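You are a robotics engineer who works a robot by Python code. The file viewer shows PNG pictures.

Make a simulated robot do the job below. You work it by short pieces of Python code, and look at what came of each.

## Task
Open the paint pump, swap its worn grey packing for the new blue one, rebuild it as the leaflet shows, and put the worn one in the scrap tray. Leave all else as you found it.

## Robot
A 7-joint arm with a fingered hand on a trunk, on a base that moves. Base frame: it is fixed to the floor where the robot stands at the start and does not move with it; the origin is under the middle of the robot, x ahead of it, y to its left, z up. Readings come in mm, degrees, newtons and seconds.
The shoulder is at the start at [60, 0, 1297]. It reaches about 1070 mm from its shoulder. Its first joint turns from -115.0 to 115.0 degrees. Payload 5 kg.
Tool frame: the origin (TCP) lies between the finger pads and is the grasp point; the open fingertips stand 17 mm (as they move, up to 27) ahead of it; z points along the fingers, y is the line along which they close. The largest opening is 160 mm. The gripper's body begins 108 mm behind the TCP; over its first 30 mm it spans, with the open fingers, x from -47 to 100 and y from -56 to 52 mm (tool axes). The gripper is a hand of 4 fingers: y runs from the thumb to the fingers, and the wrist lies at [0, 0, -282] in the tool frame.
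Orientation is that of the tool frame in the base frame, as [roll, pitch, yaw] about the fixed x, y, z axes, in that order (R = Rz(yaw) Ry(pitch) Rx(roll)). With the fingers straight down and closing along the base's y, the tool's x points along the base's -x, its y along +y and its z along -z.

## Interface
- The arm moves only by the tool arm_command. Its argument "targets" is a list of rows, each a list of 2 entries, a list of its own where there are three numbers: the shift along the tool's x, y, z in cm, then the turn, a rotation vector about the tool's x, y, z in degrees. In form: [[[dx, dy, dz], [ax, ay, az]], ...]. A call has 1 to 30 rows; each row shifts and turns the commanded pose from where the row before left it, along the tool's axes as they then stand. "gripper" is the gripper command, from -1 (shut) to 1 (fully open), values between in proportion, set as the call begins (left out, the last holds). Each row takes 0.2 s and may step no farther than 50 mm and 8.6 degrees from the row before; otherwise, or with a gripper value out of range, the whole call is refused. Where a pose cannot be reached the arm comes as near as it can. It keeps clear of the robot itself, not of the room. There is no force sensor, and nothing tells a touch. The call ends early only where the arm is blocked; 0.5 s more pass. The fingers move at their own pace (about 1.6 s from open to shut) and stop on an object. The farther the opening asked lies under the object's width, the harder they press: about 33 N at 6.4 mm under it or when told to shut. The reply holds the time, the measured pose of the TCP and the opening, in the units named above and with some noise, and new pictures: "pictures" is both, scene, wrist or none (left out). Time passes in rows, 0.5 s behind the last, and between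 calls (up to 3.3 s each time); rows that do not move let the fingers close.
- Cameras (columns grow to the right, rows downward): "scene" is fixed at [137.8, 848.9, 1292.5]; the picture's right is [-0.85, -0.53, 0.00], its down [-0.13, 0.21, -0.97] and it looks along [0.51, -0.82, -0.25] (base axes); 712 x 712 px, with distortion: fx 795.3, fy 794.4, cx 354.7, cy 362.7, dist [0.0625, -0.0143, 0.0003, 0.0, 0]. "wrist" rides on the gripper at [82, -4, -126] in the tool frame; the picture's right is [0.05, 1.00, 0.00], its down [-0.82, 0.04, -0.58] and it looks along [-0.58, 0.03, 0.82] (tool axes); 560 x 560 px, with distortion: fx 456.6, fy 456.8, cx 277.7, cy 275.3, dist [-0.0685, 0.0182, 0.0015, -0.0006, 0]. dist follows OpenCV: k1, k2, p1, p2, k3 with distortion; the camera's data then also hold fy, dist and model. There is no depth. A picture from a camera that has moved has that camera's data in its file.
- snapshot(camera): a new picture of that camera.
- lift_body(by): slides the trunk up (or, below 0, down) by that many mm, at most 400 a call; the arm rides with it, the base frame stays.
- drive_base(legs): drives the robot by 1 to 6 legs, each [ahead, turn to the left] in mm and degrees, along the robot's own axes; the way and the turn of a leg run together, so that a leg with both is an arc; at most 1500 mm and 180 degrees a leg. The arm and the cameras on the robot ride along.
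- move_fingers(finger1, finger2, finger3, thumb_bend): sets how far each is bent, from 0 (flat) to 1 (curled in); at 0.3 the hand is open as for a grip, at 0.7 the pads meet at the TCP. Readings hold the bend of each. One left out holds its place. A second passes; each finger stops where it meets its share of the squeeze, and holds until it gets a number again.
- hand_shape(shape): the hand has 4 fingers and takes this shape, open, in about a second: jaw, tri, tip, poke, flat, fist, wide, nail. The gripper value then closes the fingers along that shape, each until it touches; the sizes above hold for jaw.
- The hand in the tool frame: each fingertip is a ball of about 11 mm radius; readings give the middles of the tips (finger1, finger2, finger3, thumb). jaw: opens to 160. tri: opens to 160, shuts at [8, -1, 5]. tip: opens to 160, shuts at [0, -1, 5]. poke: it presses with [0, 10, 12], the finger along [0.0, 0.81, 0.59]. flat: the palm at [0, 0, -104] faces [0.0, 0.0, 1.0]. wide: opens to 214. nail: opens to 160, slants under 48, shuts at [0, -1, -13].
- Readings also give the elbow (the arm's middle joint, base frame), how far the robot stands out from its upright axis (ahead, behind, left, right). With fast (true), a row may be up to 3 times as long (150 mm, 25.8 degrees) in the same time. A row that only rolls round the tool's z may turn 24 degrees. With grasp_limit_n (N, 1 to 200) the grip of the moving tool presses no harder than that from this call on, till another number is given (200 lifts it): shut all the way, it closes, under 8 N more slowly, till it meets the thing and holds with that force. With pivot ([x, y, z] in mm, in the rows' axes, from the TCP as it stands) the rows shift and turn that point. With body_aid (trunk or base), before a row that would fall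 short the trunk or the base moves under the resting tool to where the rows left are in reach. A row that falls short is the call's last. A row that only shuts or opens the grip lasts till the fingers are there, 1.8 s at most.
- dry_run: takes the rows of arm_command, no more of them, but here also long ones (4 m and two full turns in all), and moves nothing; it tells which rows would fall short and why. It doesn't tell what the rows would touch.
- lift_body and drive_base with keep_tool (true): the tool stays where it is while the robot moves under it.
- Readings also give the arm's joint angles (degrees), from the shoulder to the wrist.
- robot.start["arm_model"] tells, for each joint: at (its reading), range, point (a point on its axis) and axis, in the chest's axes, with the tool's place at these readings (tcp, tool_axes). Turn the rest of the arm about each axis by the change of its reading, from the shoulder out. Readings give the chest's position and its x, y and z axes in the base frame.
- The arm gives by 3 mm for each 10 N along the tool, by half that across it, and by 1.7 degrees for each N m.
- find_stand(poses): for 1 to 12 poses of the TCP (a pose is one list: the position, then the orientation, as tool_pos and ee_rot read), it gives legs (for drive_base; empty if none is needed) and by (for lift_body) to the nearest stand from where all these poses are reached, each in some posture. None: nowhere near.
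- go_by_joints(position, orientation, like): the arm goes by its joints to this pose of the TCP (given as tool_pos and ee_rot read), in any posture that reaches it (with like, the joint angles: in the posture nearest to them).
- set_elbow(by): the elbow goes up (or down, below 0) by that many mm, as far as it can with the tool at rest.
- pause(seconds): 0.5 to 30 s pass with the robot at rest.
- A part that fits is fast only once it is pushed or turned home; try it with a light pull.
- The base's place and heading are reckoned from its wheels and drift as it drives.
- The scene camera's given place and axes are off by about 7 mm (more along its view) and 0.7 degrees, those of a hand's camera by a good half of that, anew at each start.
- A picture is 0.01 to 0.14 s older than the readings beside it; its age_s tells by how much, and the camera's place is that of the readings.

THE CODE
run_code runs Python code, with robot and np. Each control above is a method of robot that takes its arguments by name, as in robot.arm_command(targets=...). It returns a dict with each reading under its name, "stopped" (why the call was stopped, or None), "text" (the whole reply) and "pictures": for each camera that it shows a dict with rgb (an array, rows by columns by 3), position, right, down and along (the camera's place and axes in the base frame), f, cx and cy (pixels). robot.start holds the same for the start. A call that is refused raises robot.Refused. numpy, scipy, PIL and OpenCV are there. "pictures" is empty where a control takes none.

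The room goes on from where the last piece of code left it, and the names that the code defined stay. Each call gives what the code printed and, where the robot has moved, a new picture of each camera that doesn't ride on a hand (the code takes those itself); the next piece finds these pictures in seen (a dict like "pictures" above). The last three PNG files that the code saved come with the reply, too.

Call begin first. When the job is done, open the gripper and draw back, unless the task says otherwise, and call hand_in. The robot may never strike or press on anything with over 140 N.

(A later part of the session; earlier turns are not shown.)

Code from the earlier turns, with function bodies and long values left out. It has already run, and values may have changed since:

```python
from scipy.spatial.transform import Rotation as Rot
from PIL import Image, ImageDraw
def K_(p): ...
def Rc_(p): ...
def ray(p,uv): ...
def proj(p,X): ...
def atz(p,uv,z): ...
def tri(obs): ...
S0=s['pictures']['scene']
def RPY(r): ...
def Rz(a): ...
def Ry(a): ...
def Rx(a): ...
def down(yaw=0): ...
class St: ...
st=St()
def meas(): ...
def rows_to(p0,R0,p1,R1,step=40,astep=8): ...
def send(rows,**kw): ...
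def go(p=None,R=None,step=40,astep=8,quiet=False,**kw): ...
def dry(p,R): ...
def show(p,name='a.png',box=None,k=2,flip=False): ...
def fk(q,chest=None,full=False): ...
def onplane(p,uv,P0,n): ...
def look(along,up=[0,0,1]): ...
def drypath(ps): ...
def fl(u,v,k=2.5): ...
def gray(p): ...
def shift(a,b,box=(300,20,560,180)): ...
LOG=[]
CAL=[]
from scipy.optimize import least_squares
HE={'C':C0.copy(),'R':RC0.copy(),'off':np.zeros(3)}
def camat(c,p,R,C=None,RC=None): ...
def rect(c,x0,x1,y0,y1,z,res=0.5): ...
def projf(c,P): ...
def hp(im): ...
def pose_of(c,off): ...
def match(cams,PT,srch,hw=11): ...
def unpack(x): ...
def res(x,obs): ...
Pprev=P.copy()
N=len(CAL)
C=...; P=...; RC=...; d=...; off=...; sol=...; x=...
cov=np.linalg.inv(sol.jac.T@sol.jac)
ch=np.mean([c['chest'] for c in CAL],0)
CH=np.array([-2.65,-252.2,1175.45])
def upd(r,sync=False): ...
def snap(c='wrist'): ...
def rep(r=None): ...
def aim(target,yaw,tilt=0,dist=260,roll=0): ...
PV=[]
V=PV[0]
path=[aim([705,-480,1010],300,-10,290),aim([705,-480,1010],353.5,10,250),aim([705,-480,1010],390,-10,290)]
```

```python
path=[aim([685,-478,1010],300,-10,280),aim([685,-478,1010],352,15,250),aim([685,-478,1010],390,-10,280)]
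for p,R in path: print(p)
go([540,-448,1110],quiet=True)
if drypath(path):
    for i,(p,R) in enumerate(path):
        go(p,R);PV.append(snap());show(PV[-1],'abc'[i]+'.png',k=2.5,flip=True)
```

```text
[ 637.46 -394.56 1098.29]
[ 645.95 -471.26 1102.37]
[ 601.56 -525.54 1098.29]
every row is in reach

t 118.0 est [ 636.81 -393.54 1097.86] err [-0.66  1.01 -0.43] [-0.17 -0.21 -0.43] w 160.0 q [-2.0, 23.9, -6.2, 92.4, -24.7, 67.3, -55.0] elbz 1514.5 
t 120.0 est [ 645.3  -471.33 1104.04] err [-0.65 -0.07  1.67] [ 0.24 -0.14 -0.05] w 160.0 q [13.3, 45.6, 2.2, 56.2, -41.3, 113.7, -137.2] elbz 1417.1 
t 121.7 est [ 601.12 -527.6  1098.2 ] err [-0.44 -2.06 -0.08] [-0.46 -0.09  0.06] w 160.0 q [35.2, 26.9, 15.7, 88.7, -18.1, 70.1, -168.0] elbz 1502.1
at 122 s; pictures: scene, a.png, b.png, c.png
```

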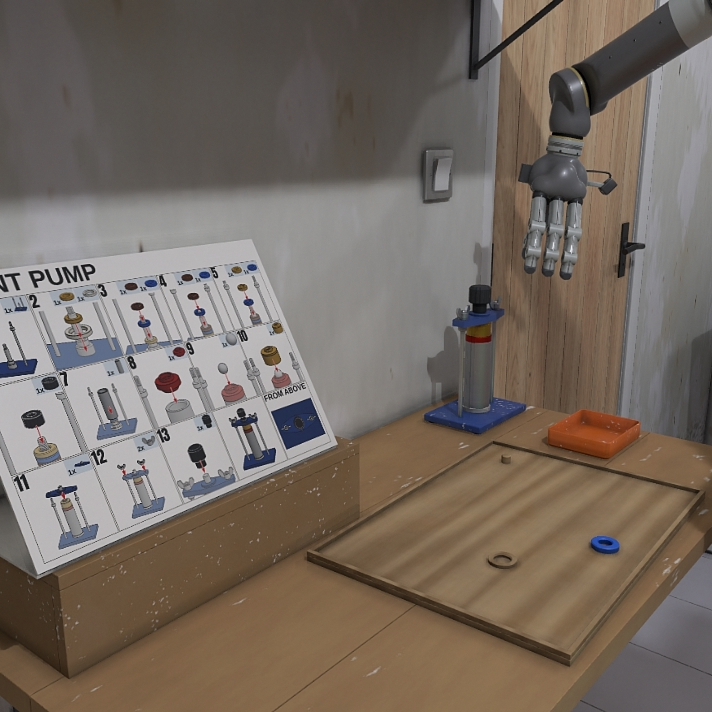

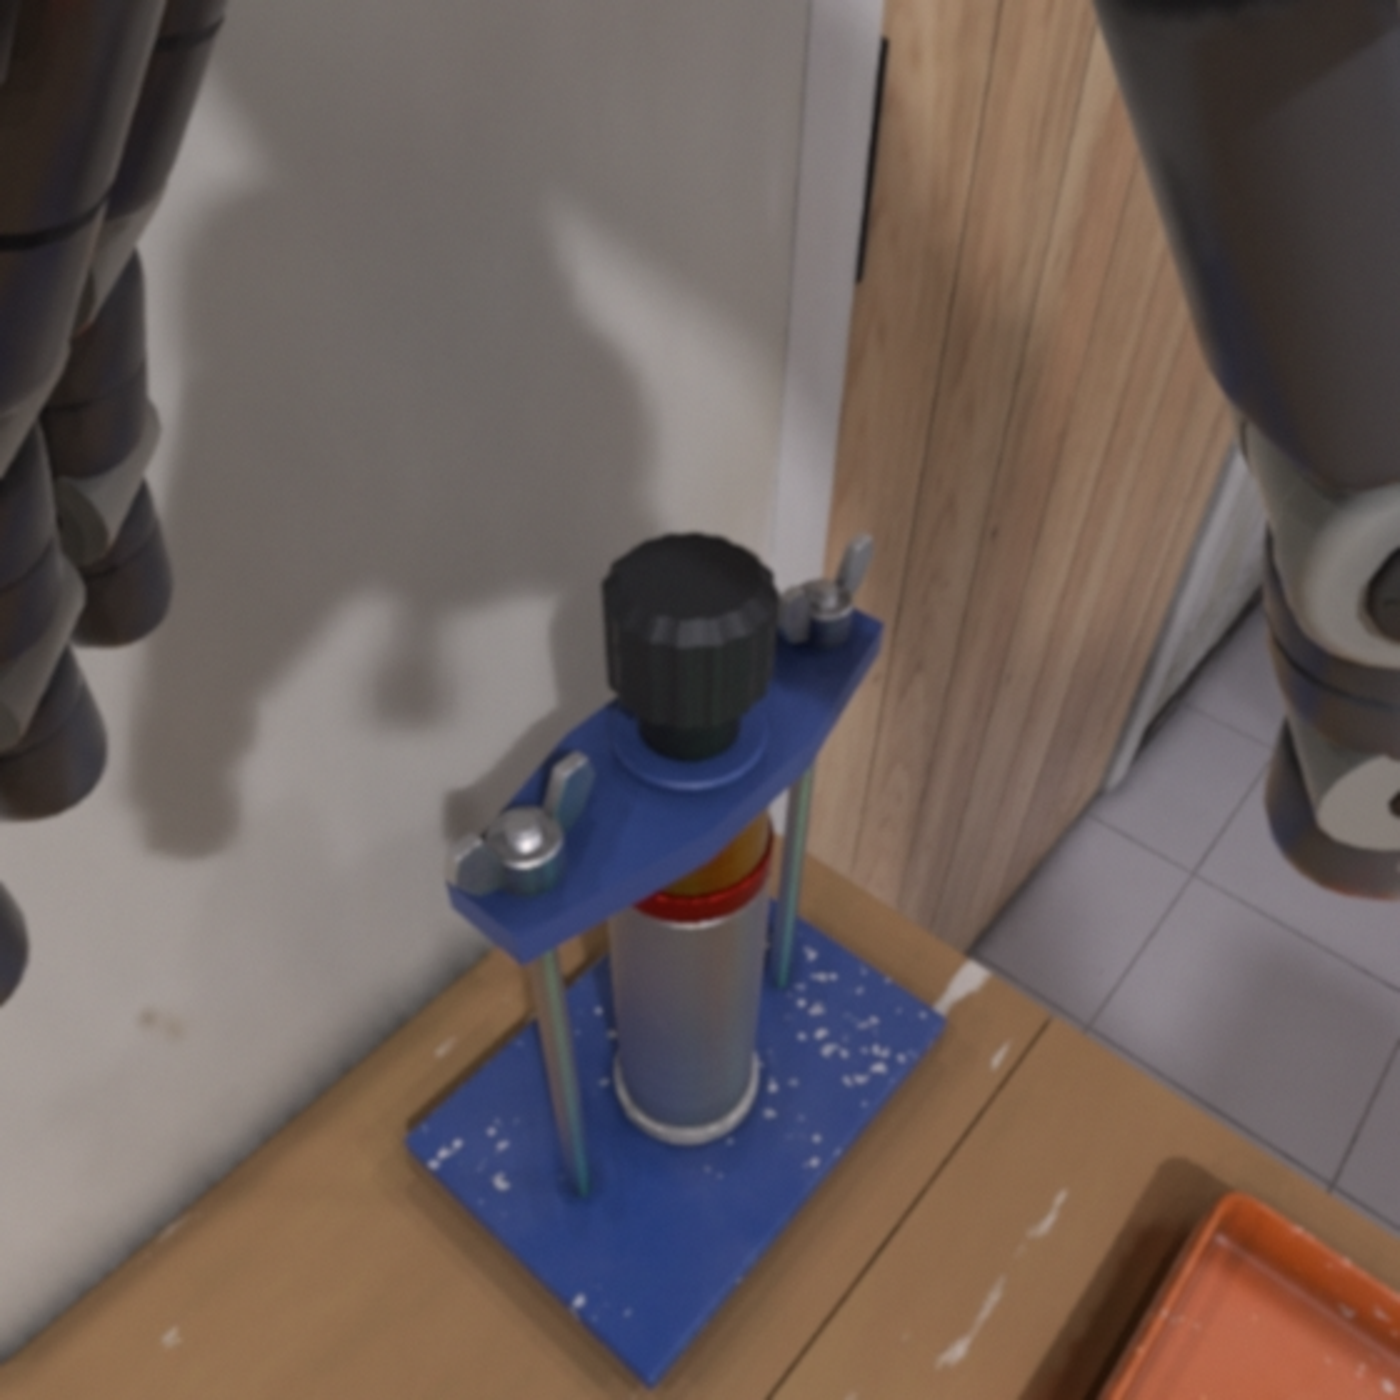

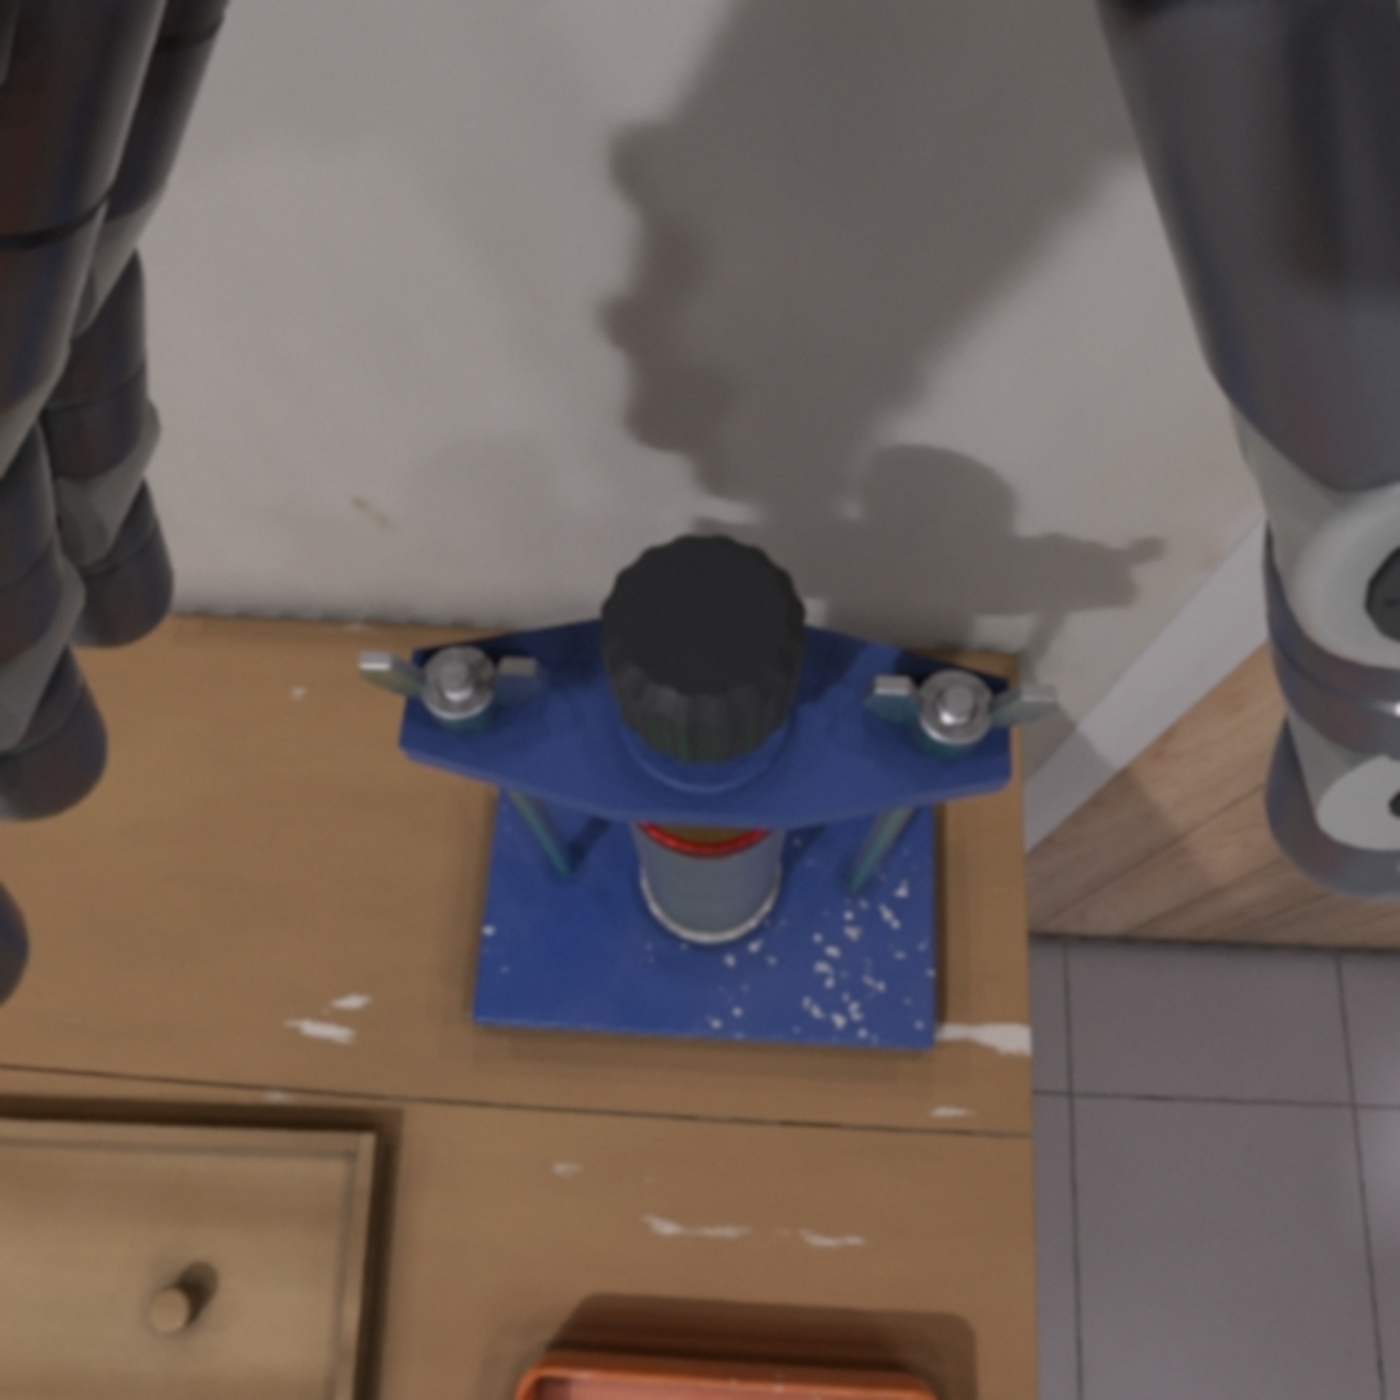

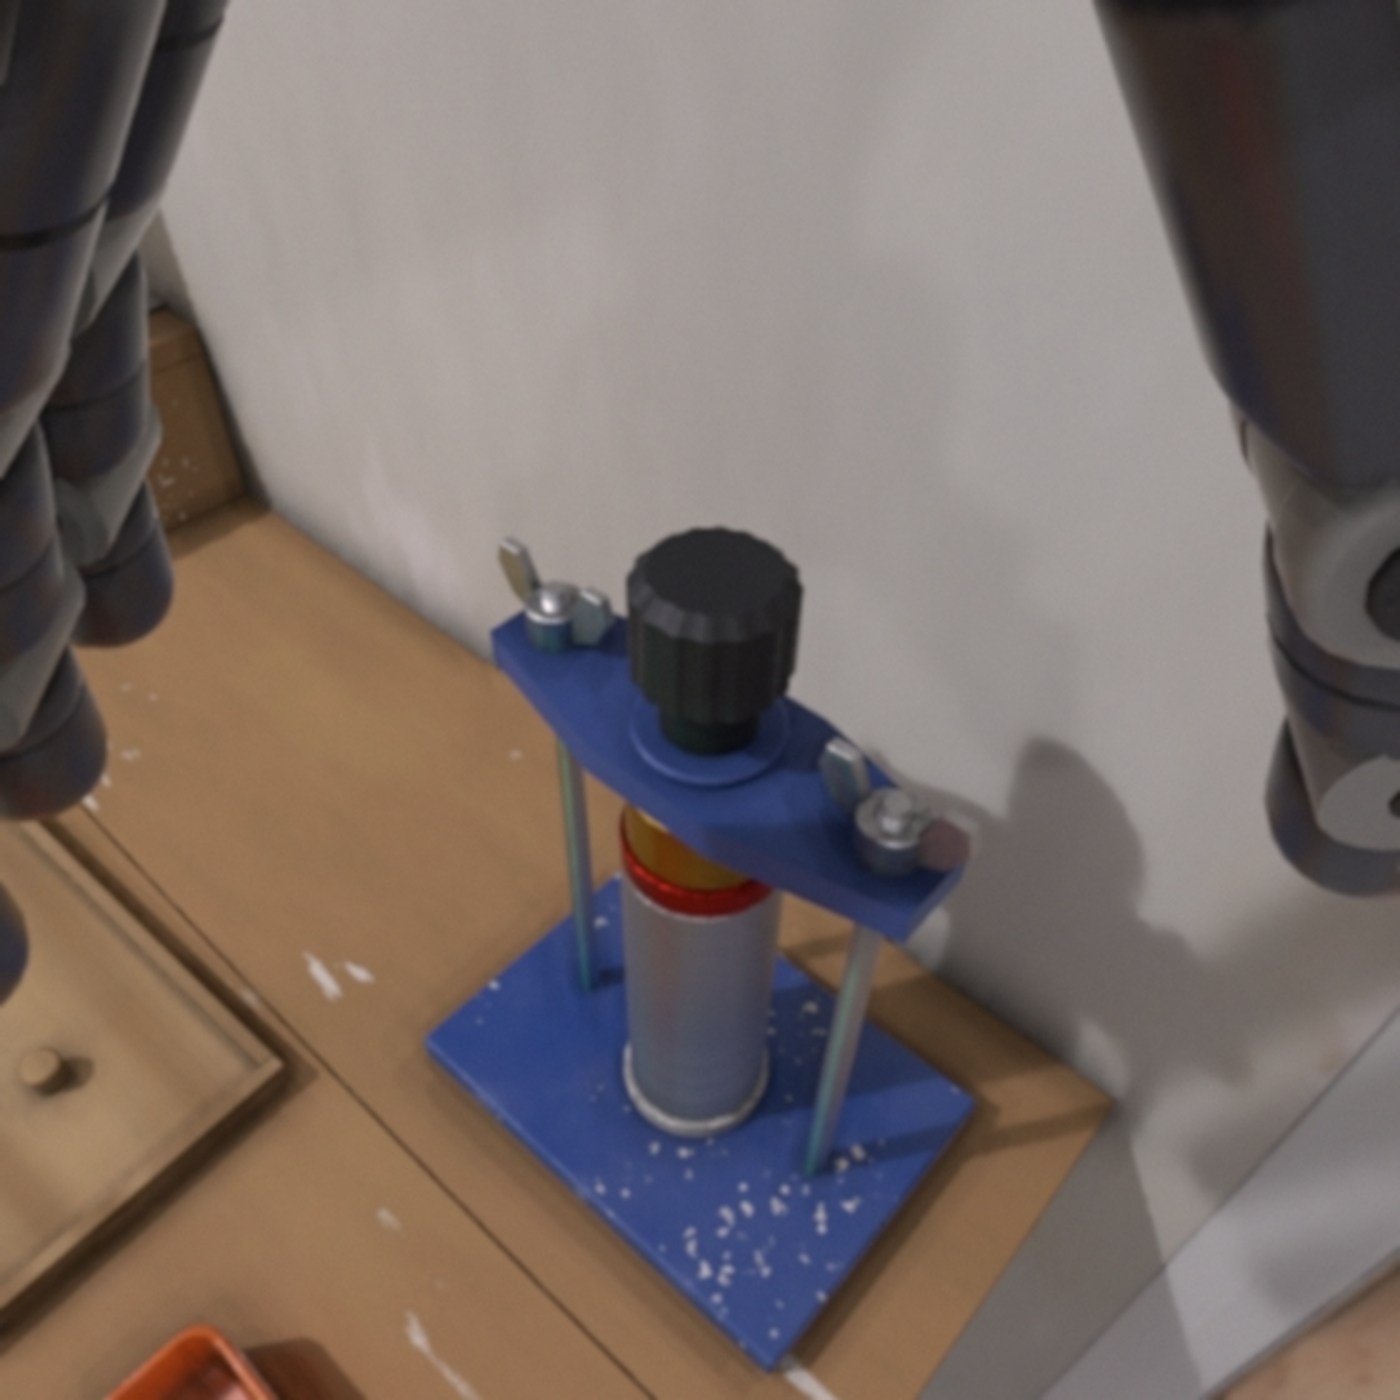

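```python
def T4(views,pts,k=2.5):
    return tri([(v,fl(*p,k)) for v,p in zip(views,pts) if p is not None])
F={
'knob top':[(770,278),(688,576),(703,622),(714,571)],
'rodL top':[(540,419),(526,829),(454,675),(553,594)],
'rodR top':[(985,444),(829,590),(960,700),(897,803)],
'wingLL':[(476,389),(468,846),(375,659),(511,544)],
'wingLR':[(604,396),(572,762),(517,665),(592,595)],
'wingRL':[(928,414),(795,592),(893,685),(839,747)],
'wingRR':[(1057,422),(861,540),(1039,693),None],
'yoke FL top':[(477,494),(521,935),(400,745),(491,635)],
'yoke FL bot':[(479,532),(526,963),(409,759),(495,663)],
'yoke FR top':[(1042,525),(883,627),(1010,775),(913,912)],
'yoke BL top':[None,(448,881),(413,650),None],
'speckL':[(478,1016),(579,1300),(488,930),(494,985)],
'speckB':[(536,915),(502,1182),None,(600,921)],
'plateFL':[(452,1100),(651,1372),(474,1017),(427,1041)],
'plateFR':[(992,1142),(945,1020),(935,1043),(772,1357)],
'peg':[None,None,(171,1310),(39,1067)],
'traycorner':[(305,1217),None,(375,1131),(283,1066)],
}
FP={}
for n,p in F.items():
    X,e=T4(PV,p);FP[n]=X;print(n,X,e)
```

```text
knob top [ 689.16 -478.42 1049.52] [1.0, 0.6, 0.6, 0.9]
rodL top [ 696.97 -423.61 1012.44] [1.2, 1.1, 0.8, 1.1]
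rodR top [ 680.65 -533.48 1013.13] [1.1, 1.8, 0.5, 1.1]
wingLL [ 699.21 -408.2  1020.33] [0.4, 0.8, 0.7, 0.6]
wingLR [ 695.02 -439.16 1020.07] [0.5, 0.4, 0.9, 0.4]
wingRL [ 682.55 -517.92 1020.73] [0.2, 0.7, 0.6, 0.1]
wingRR [ 678.34 -548.67 1020.3 ] [0.2, 0.5, 0.3]
yoke FL top [ 687.43 -407.8   997.07] [0.8, 0.4, 0.8, 1.3]
yoke FL bot [ 687.36 -407.49  986.45] [1.0, 0.6, 1.1, 1.5]
yoke FR top [ 667.68 -546.43  996.95] [1.2, 1.7, 0.2, 1.1]
yoke BL top [ 710.86 -410.31  996.98] [0.6, 0.6]
speckL [ 675.4  -392.87  813.58] [0.7, 0.2, 0.6, 0.9]
speckB [ 722.11 -410.15  813.54] [0.4, 1.0, 0.9]
plateFL [ 643.17 -387.18  812.92] [0.3, 0.6, 1.1, 1.1]
plateFR [ 618.64 -553.89  813.26] [0.7, 1.7, 1.1, 0.8]
peg [ 550.92 -276.98  815.51] [0.2, 0.2]
traycorner [ 605.48 -348.53  810.88] [0.7, 0.4, 1.0]
at 122 s; pictures: none, as the robot has not moved
```

```python
TV=[]
path=[([500,-420,1090],down(350)),aim([480,-200,803],300,15,330),aim([450,-20,803],352,25,300),aim([420,-20,803],270,15,280),aim([480,-60,803],190,20,400)]
for p,R in path: print(p)
if drypath(path):
    for i,(p,R) in enumerate(path):
        go(p,R)
        if i: TV.append(snap())
    Image.fromarray(np.vstack([np.hstack([c['rgb'] for c in TV[i:i+2]]) for i in (0,2)])).save('a.png')
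    Image.fromarray(rect(TV[3],250,700,-380,220,803)).save('b.png')
```

```text
[500, -420, 1090]
[ 446.21 -142.63  970.66]
[418.92 -15.53 950.11]
[420.55  29.72 923.6 ]
[ 548.04  -45.8  1043.52]
every row is in reach

t 123.3 est [ 499.11 -418.84 1089.68] err [-0.89  1.16 -0.32] [-0.14 -0.45 -0.27] w 160.0 q [22.3, 11.4, 10.0, 110.9, -20.8, 67.4, -116.0] elbz 1545.5 
t 125.4 est [ 446.44 -142.24  969.48] err [ 0.24  0.39 -1.18] [-0.17 -0.12 -0.24] w 160.0 q [0.1, 18.9, 15.5, 124.4, -0.5, 50.7, -44.6] elbz 1527.1 
t 127.3 est [419.51 -13.95 949.32] err [ 0.58  1.58 -0.79] [ 0.05  0.12 -0.04] w 160.0 q [-10.7, 36.3, 26.7, 105.9, -20.7, 72.2, -72.6] elbz 1463.1 
t 130.0 est [421.41  30.06 922.61] err [ 0.86  0.34 -0.99] [ 0.06  0.   -0.05] w 160.0 q [-27.0, 24.0, 11.4, 126.1, 13.8, 27.8, 4.9] elbz 1516.6 
t 132.5 est [ 548.72  -44.31 1043.57] err [0.68 1.49 0.05] [ 0.1   0.22 -0.19] w 160.0 q [-58.0, 14.6, -27.8, 119.1, -5.2, 33.3, 94.6] elbz 1538.8
at 133 s; pictures: scene, a.png, b.png
```

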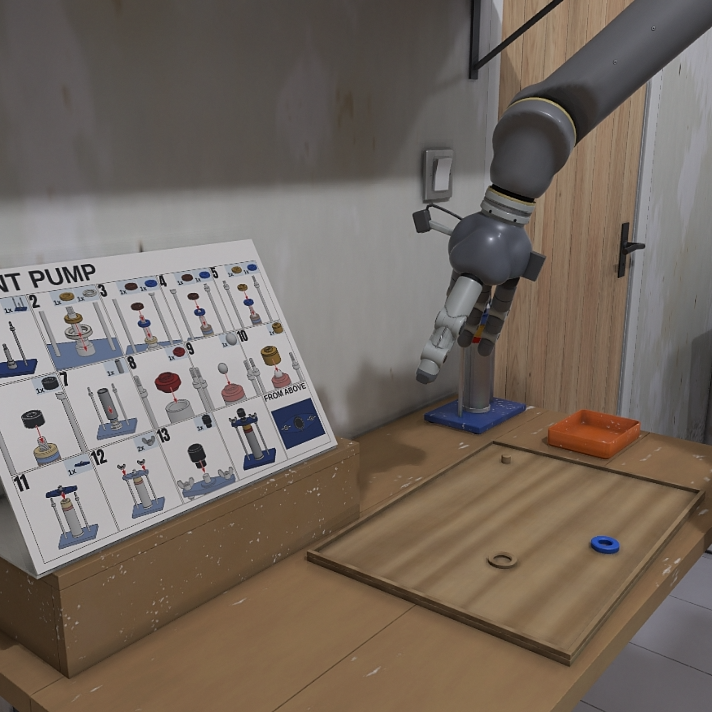

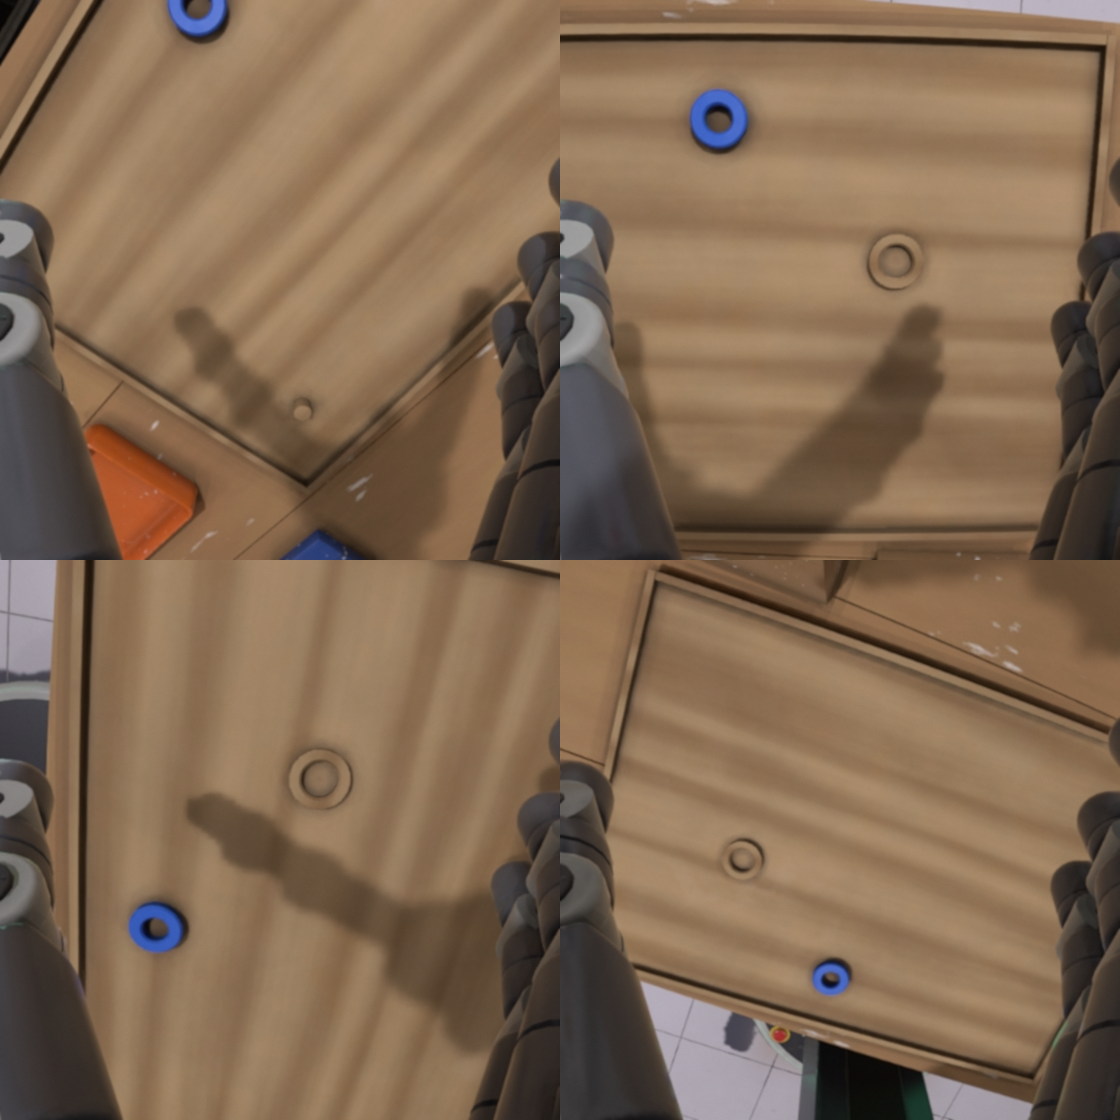

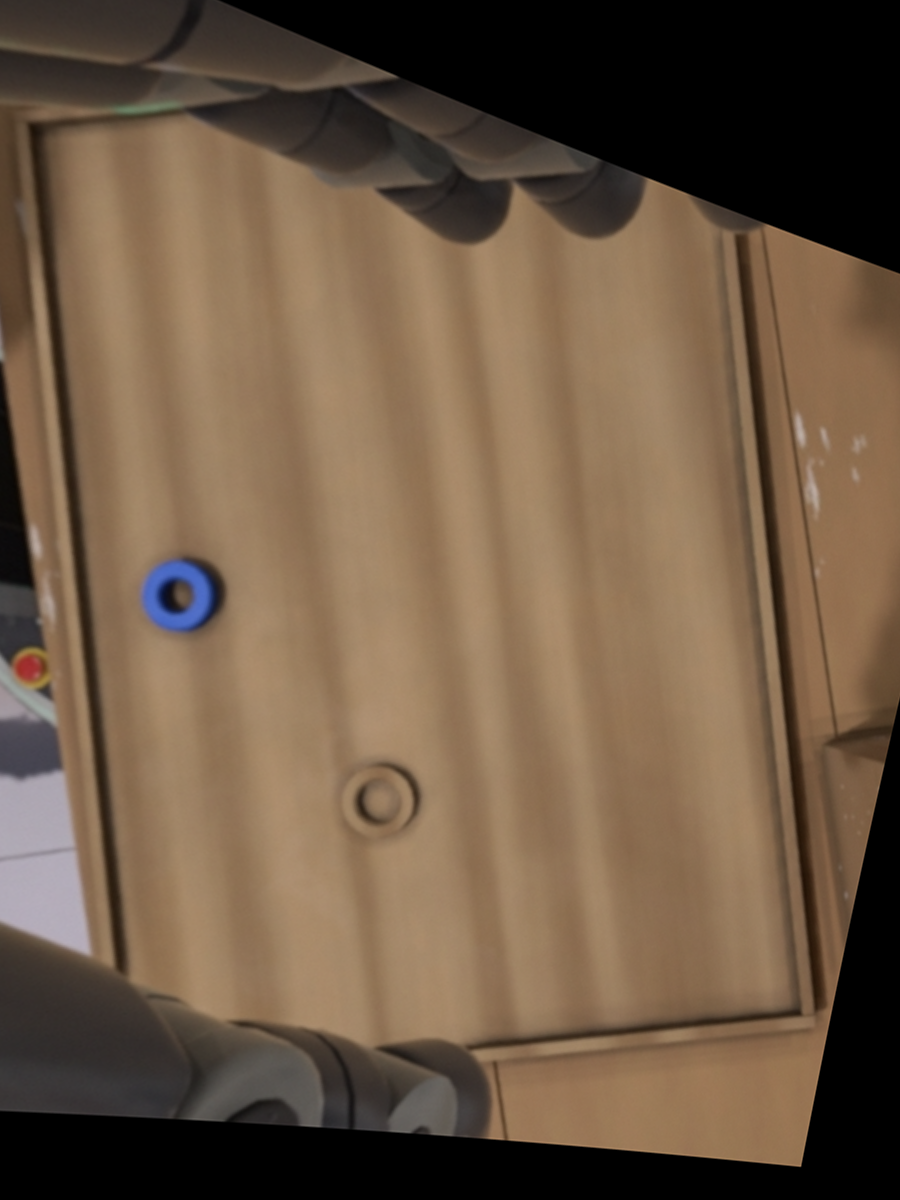

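```python
for n,pts in [('blue',[(197.5,8),(158.5,118),(156.5,368),(271,418)]),('wring',[None,(335,261),(320,218.5),(182.5,299)]),('peg',[(303,411),None,None,None]),('tcBL',[None,None,None,(89.5,5.5)]),('tcFL',[None,(553.5,36),None,None])]:
    o=[(v,p) for v,p in zip(TV,pts) if p]
    if len(o)>1: X,e=tri(o);print(n,X,e)
    else: X=atz(*o[0],815.5 if n=='peg' else 811);print(n,X)
    FP[n+'2']=X
def zoom(p,c,h,k,name=None,pts=None,flip=False):
    x0,y0=int(round(c[0]-h)),int(round(c[1]-h))
    im=Image.fromarray(p['rgb']).crop((x0,y0,x0+2*h,y0+2*h)).resize((2*h*k,2*h*k),Image.BICUBIC)
    if pts is not None:
        d=ImageDraw.Draw(im)
        for u,v in np.atleast_2d(pts):
            a,b=(u-x0+.5)*k,(v-y0+.5)*k;d.ellipse((a-1.2,b-1.2,a+1.2,b+1.2),fill=(0,255,0))
    if flip: im=im.rotate(180)
    if name: im.save(name)
    return im
zoom(S0,(480,360),85,8,'a.png'); zoom(S0,(505,555),205,4,'b.png')
```

```text
blue [346.95 -81.33 813.77] [1.6, 1.1, 0.1, 0.5]
wring [442.91  18.94 810.97] [0.1, 0.1, 0.1]
peg [ 555.02 -280.21  815.5 ]
tcBL [658.19 129.19 811.  ]
tcFL [316.05 163.96 811.  ]
at 133 s; pictures: a.png, b.png
```

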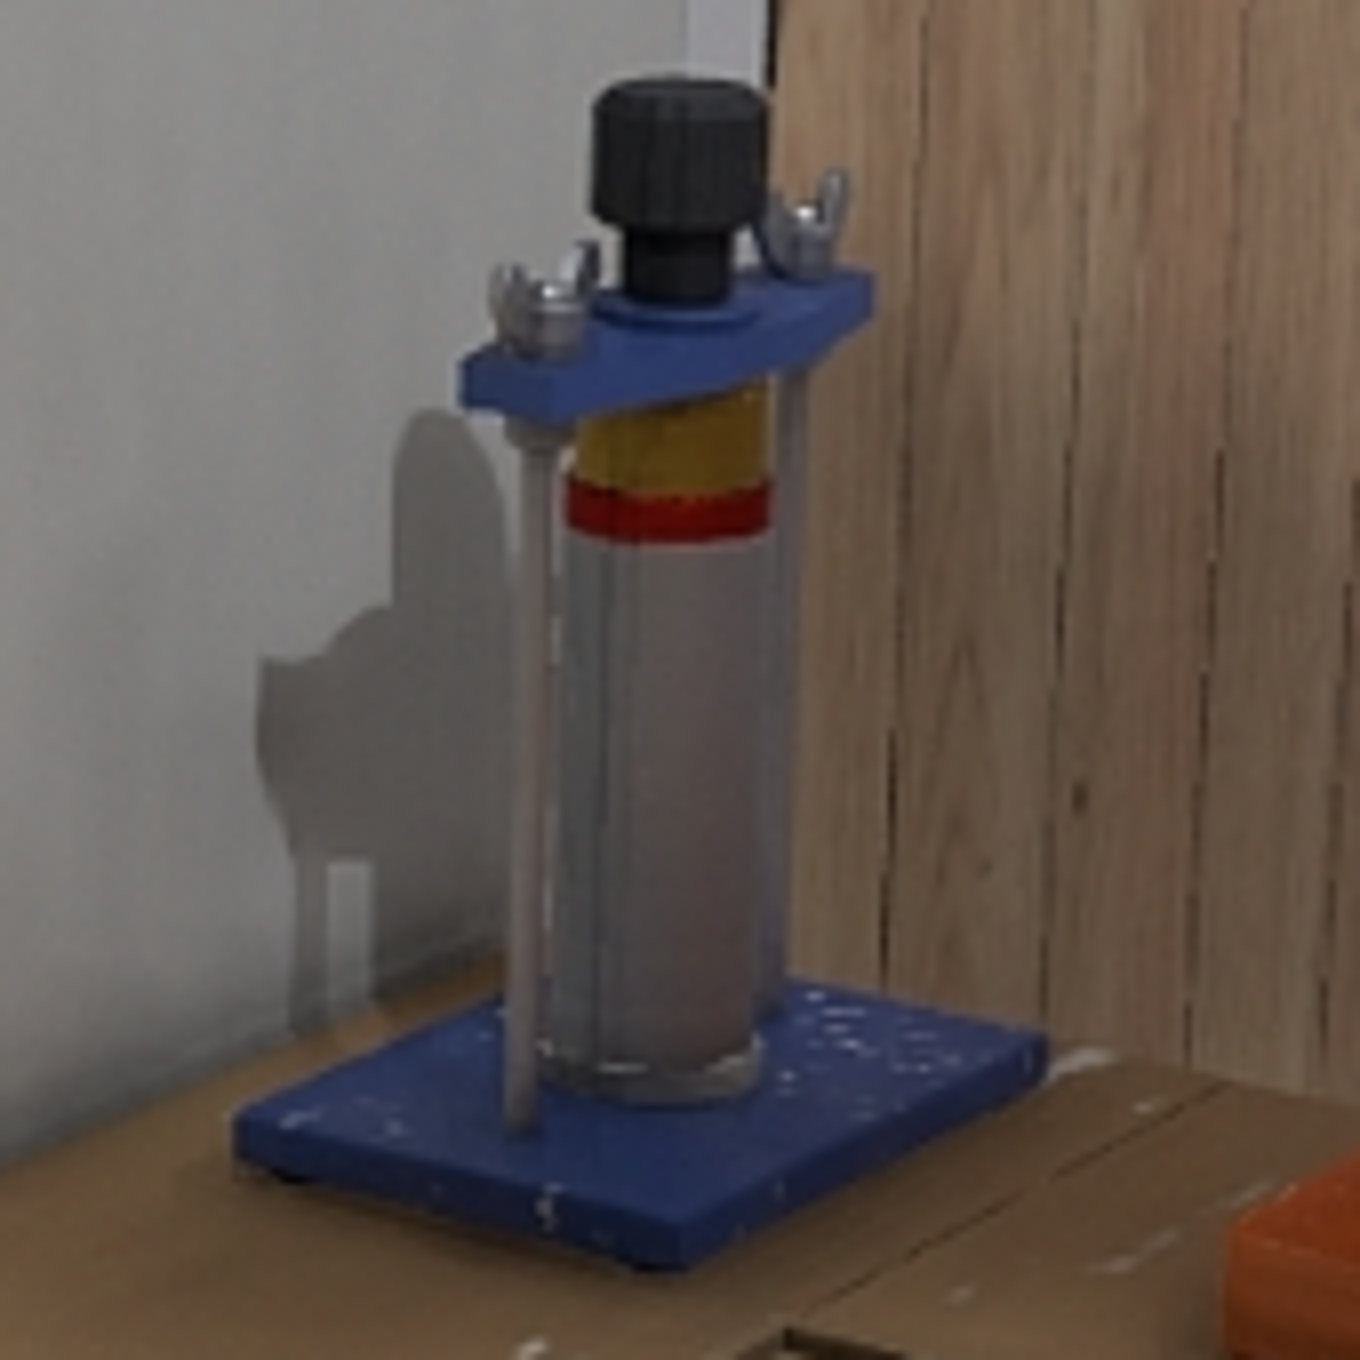

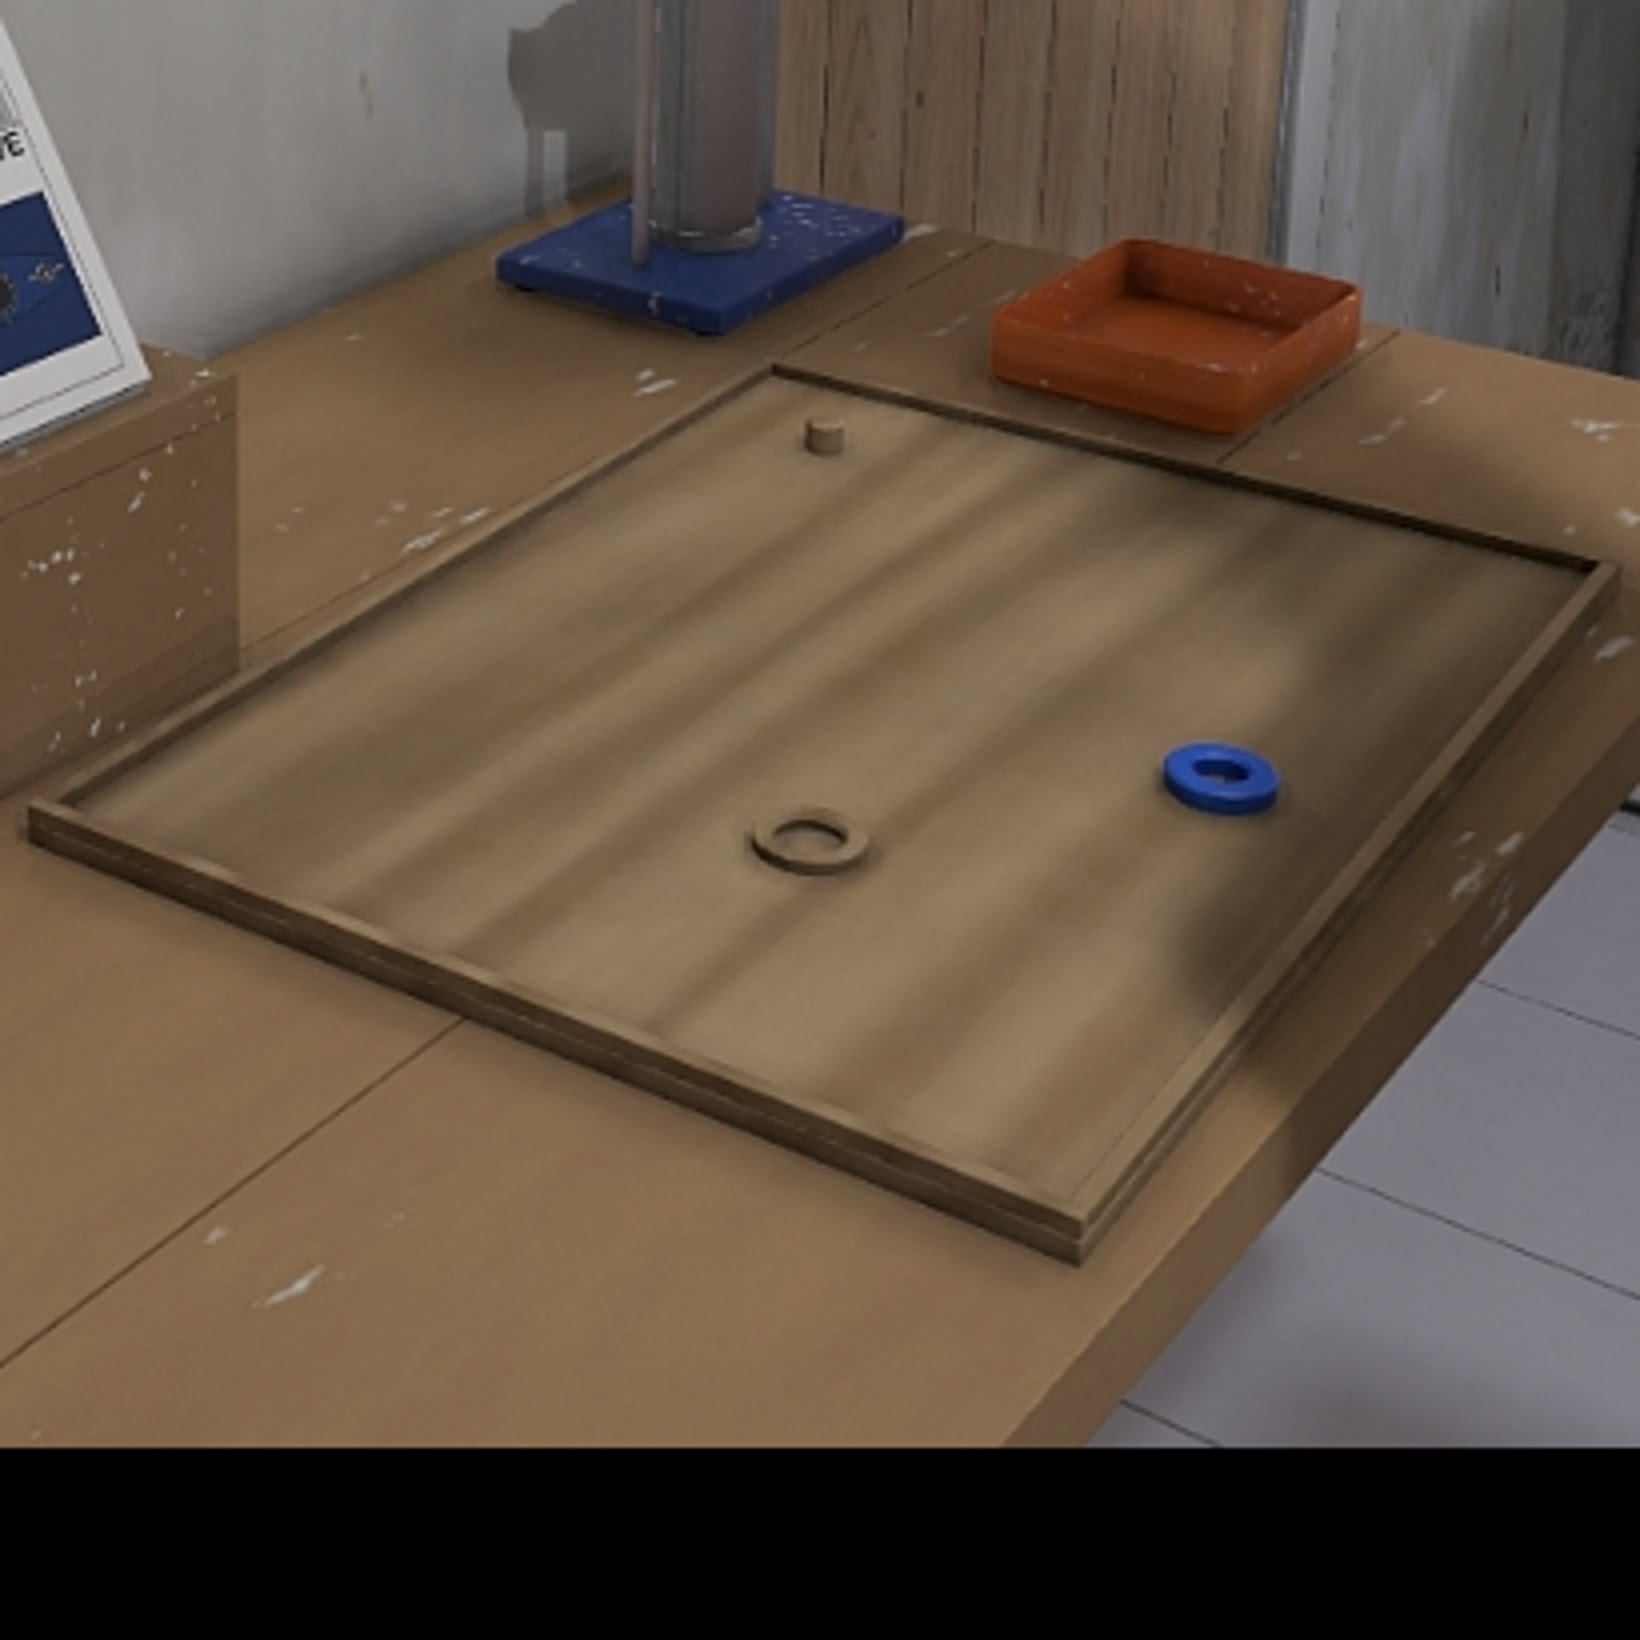

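```python
za=lambda u,v:(395+u/8-.5,275+v/8-.5)
zb=lambda u,v:(300+u/4-.5,350+v/4-.5)
X,e=tri([(TV[0],(303,411)),(PV[2],fl(171,1310)),(PV[3],fl(39,1067))]);print('peg',X,e);FP['peg']=X
cor=[(FP['knob top'],za(681,90)),(FP['wingLL'],za(505,262)),(FP['wingLR'],za(586,243)),(FP['wingRR'],za(837,170)),(FP['yoke FL top'],za(553,376)),(FP['yoke FR top'],za(874,275)),(FP['yoke BL top'],za(459,362)),(FP['plateFL'],za(683,1221)),(FP['plateFR'],za(1049,1038)),(FP['blue2'],zb(1221,771)),(FP['wring2'],zb(811,835)),(FP['peg'],zb(825,423)),(P[0],zb(1595,428)),(P[7],zb(1294,457)),(P[3],zb(1569,529))]
def scam(x):
    d=dict(S0);d['position']=S0['position']+x[:3];d['right'],d['down'],d['along']=Rot.from_rotvec(x[3:],degrees=True).as_matrix()@Rot.from_matrix(Rc_(S0)).as_matrix();return d
f=lambda x:np.concatenate([np.concatenate([projf(scam(x),X)-uv for X,uv in cor])/0.5,x[:3]/15])
so=least_squares(f,np.zeros(6),loss='soft_l1');print(so.x,f(so.x).reshape(-1)[:-3].reshape(-1,2)*.5)
SC={k:scam(so.x)[k] for k in('position','right','down','along')};S0c=scam(so.x)
go([480,60,1100],down(238))
def tips(): return np.array(st.last['fingertips'])
ims=[]
def hs():
    p=snap('scene');ims.append(zoom(p,projf(p,st.e+[0,0,50]),140,2))
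for sh in ['tip','nail','tri']:
    upd(robot.hand_shape(shape=sh));print(sh,st.last['width'],st.last['bend'],tips().tolist())
    for g in [-0.4,-0.6,-1]:
        upd(robot.arm_command(targets=[[[0,0,0],[0,0,0]]],gripper=g));print(g,st.last['width'],st.last['bend'],tips().tolist())
        hs()
Image.fromarray(np.vstack([np.hstack([np.array(i) for i in ims[j:j+3]]) for j in (0,3,6)])).save('a.png')
```

```text
peg [ 551.77 -278.54  818.74] [1.7, 0.7, 1.3]
[ 1.15  4.98  4.16  0.88 -0.19 -0.36] [[ 0.2  -0.25]
 [ 0.42  0.28]
 [-0.31  0.04]
 [ 0.21  0.04]
 [ 0.13 -0.21]
 [-0.04 -0.13]
 [ 0.2  -0.09]
 [-0.88  1.22]
 [-0.35  0.48]
 [ 0.12 -0.04]
 [-0.38  0.12]
 [ 0.33  0.07]
 [-0.4  -0.32]
 [ 0.13 -0.54]
 [ 0.16  0.01]]
t 134.4 est [ 479.87   60.5  1099.84] err [-0.13  0.5  -0.16] [-0.08 -0.16  0.14] w 160.0 q [-56.7, 19.5, -15.9, 98.7, -14.8, 73.6, 43.8] elbz 1526.7 
tip 160.0 [0.04, 0.3, 0.04, 0.27] [[29.5, 120.2, -11.6], [0.5, 90.6, 5.8], [-29.9, 121.1, -12.1], [0.0, -93.3, 3.4]]
-0.4 44.1 [0.04, 0.59, 0.04, 0.59] [[30.8, 121.4, -11.2], [-0.1, 31.8, 6.2], [-29.5, 121.0, -10.7], [-0.7, -35.4, 4.3]]
-0.6 32.3 [0.01, 0.63, 0.01, 0.62] [[29.4, 125.4, -14.6], [0.4, 25.2, 6.1], [-30.2, 124.4, -14.4], [-0.5, -27.7, 4.6]]
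-1 0.0 [0.03, 0.71, 0.03, 0.7] [[29.8, 122.9, -14.3], [0.5, 8.3, 6.6], [-29.8, 122.9, -14.2], [-0.7, -8.8, 4.2]]
nail 158.6 [0.02, 0.34, 0.02, 0.32] [[30.3, 123.7, -15.1], [0.4, 80.3, 8.8], [-31.1, 124.9, -14.6], [-0.6, -81.4, 8.9]]
-0.4 47.9 [0.04, 0.63, 0.04, 0.47] [[30.5, 121.5, -11.8], [-0.6, 32.9, -12.1], [-29.4, 121.0, -12.2], [-0.4, -36.3, -13.0]]
-0.6 27.3 [0.02, 0.69, 0.02, 0.52] [[29.8, 123.8, -13.9], [0.3, 23.6, -11.8], [-31.0, 123.5, -14.1], [-0.1, -26.7, -14.1]]
-1 0.0 [0.03, 0.76, 0.03, 0.85] [[29.7, 124.1, -13.6], [0.0, 7.3, -12.0], [-30.0, 123.4, -14.3], [-0.1, -10.8, -14.6]]
tri 159.5 [0.3, 0.32, 0.02, 0.33] [[29.0, 90.8, 5.1], [-0.8, 87.7, 8.1], [-29.7, 124.4, -15.6], [0.0, -86.3, 7.1]]
-0.4 49.1 [0.58, 0.59, 0.02, 0.57] [[30.3, 34.8, 6.2], [0.1, 34.4, 5.7], [-29.8, 124.8, -14.8], [0.0, -37.6, 3.9]]
-0.6 30.7 [0.62, 0.62, 0.02, 0.62] [[30.3, 26.0, 6.0], [-0.1, 26.4, 7.5], [-30.4, 123.8, -13.7], [-0.6, -28.0, 4.0]]
-1 0.0 [0.73, 0.71, 0.05, 0.7] [[29.7, 3.0, 4.2], [-0.4, 7.5, 7.4], [-29.9, 121.3, -12.3], [0.6, -9.7, 3.6]]
at 155 s; pictures: scene, a.png
```

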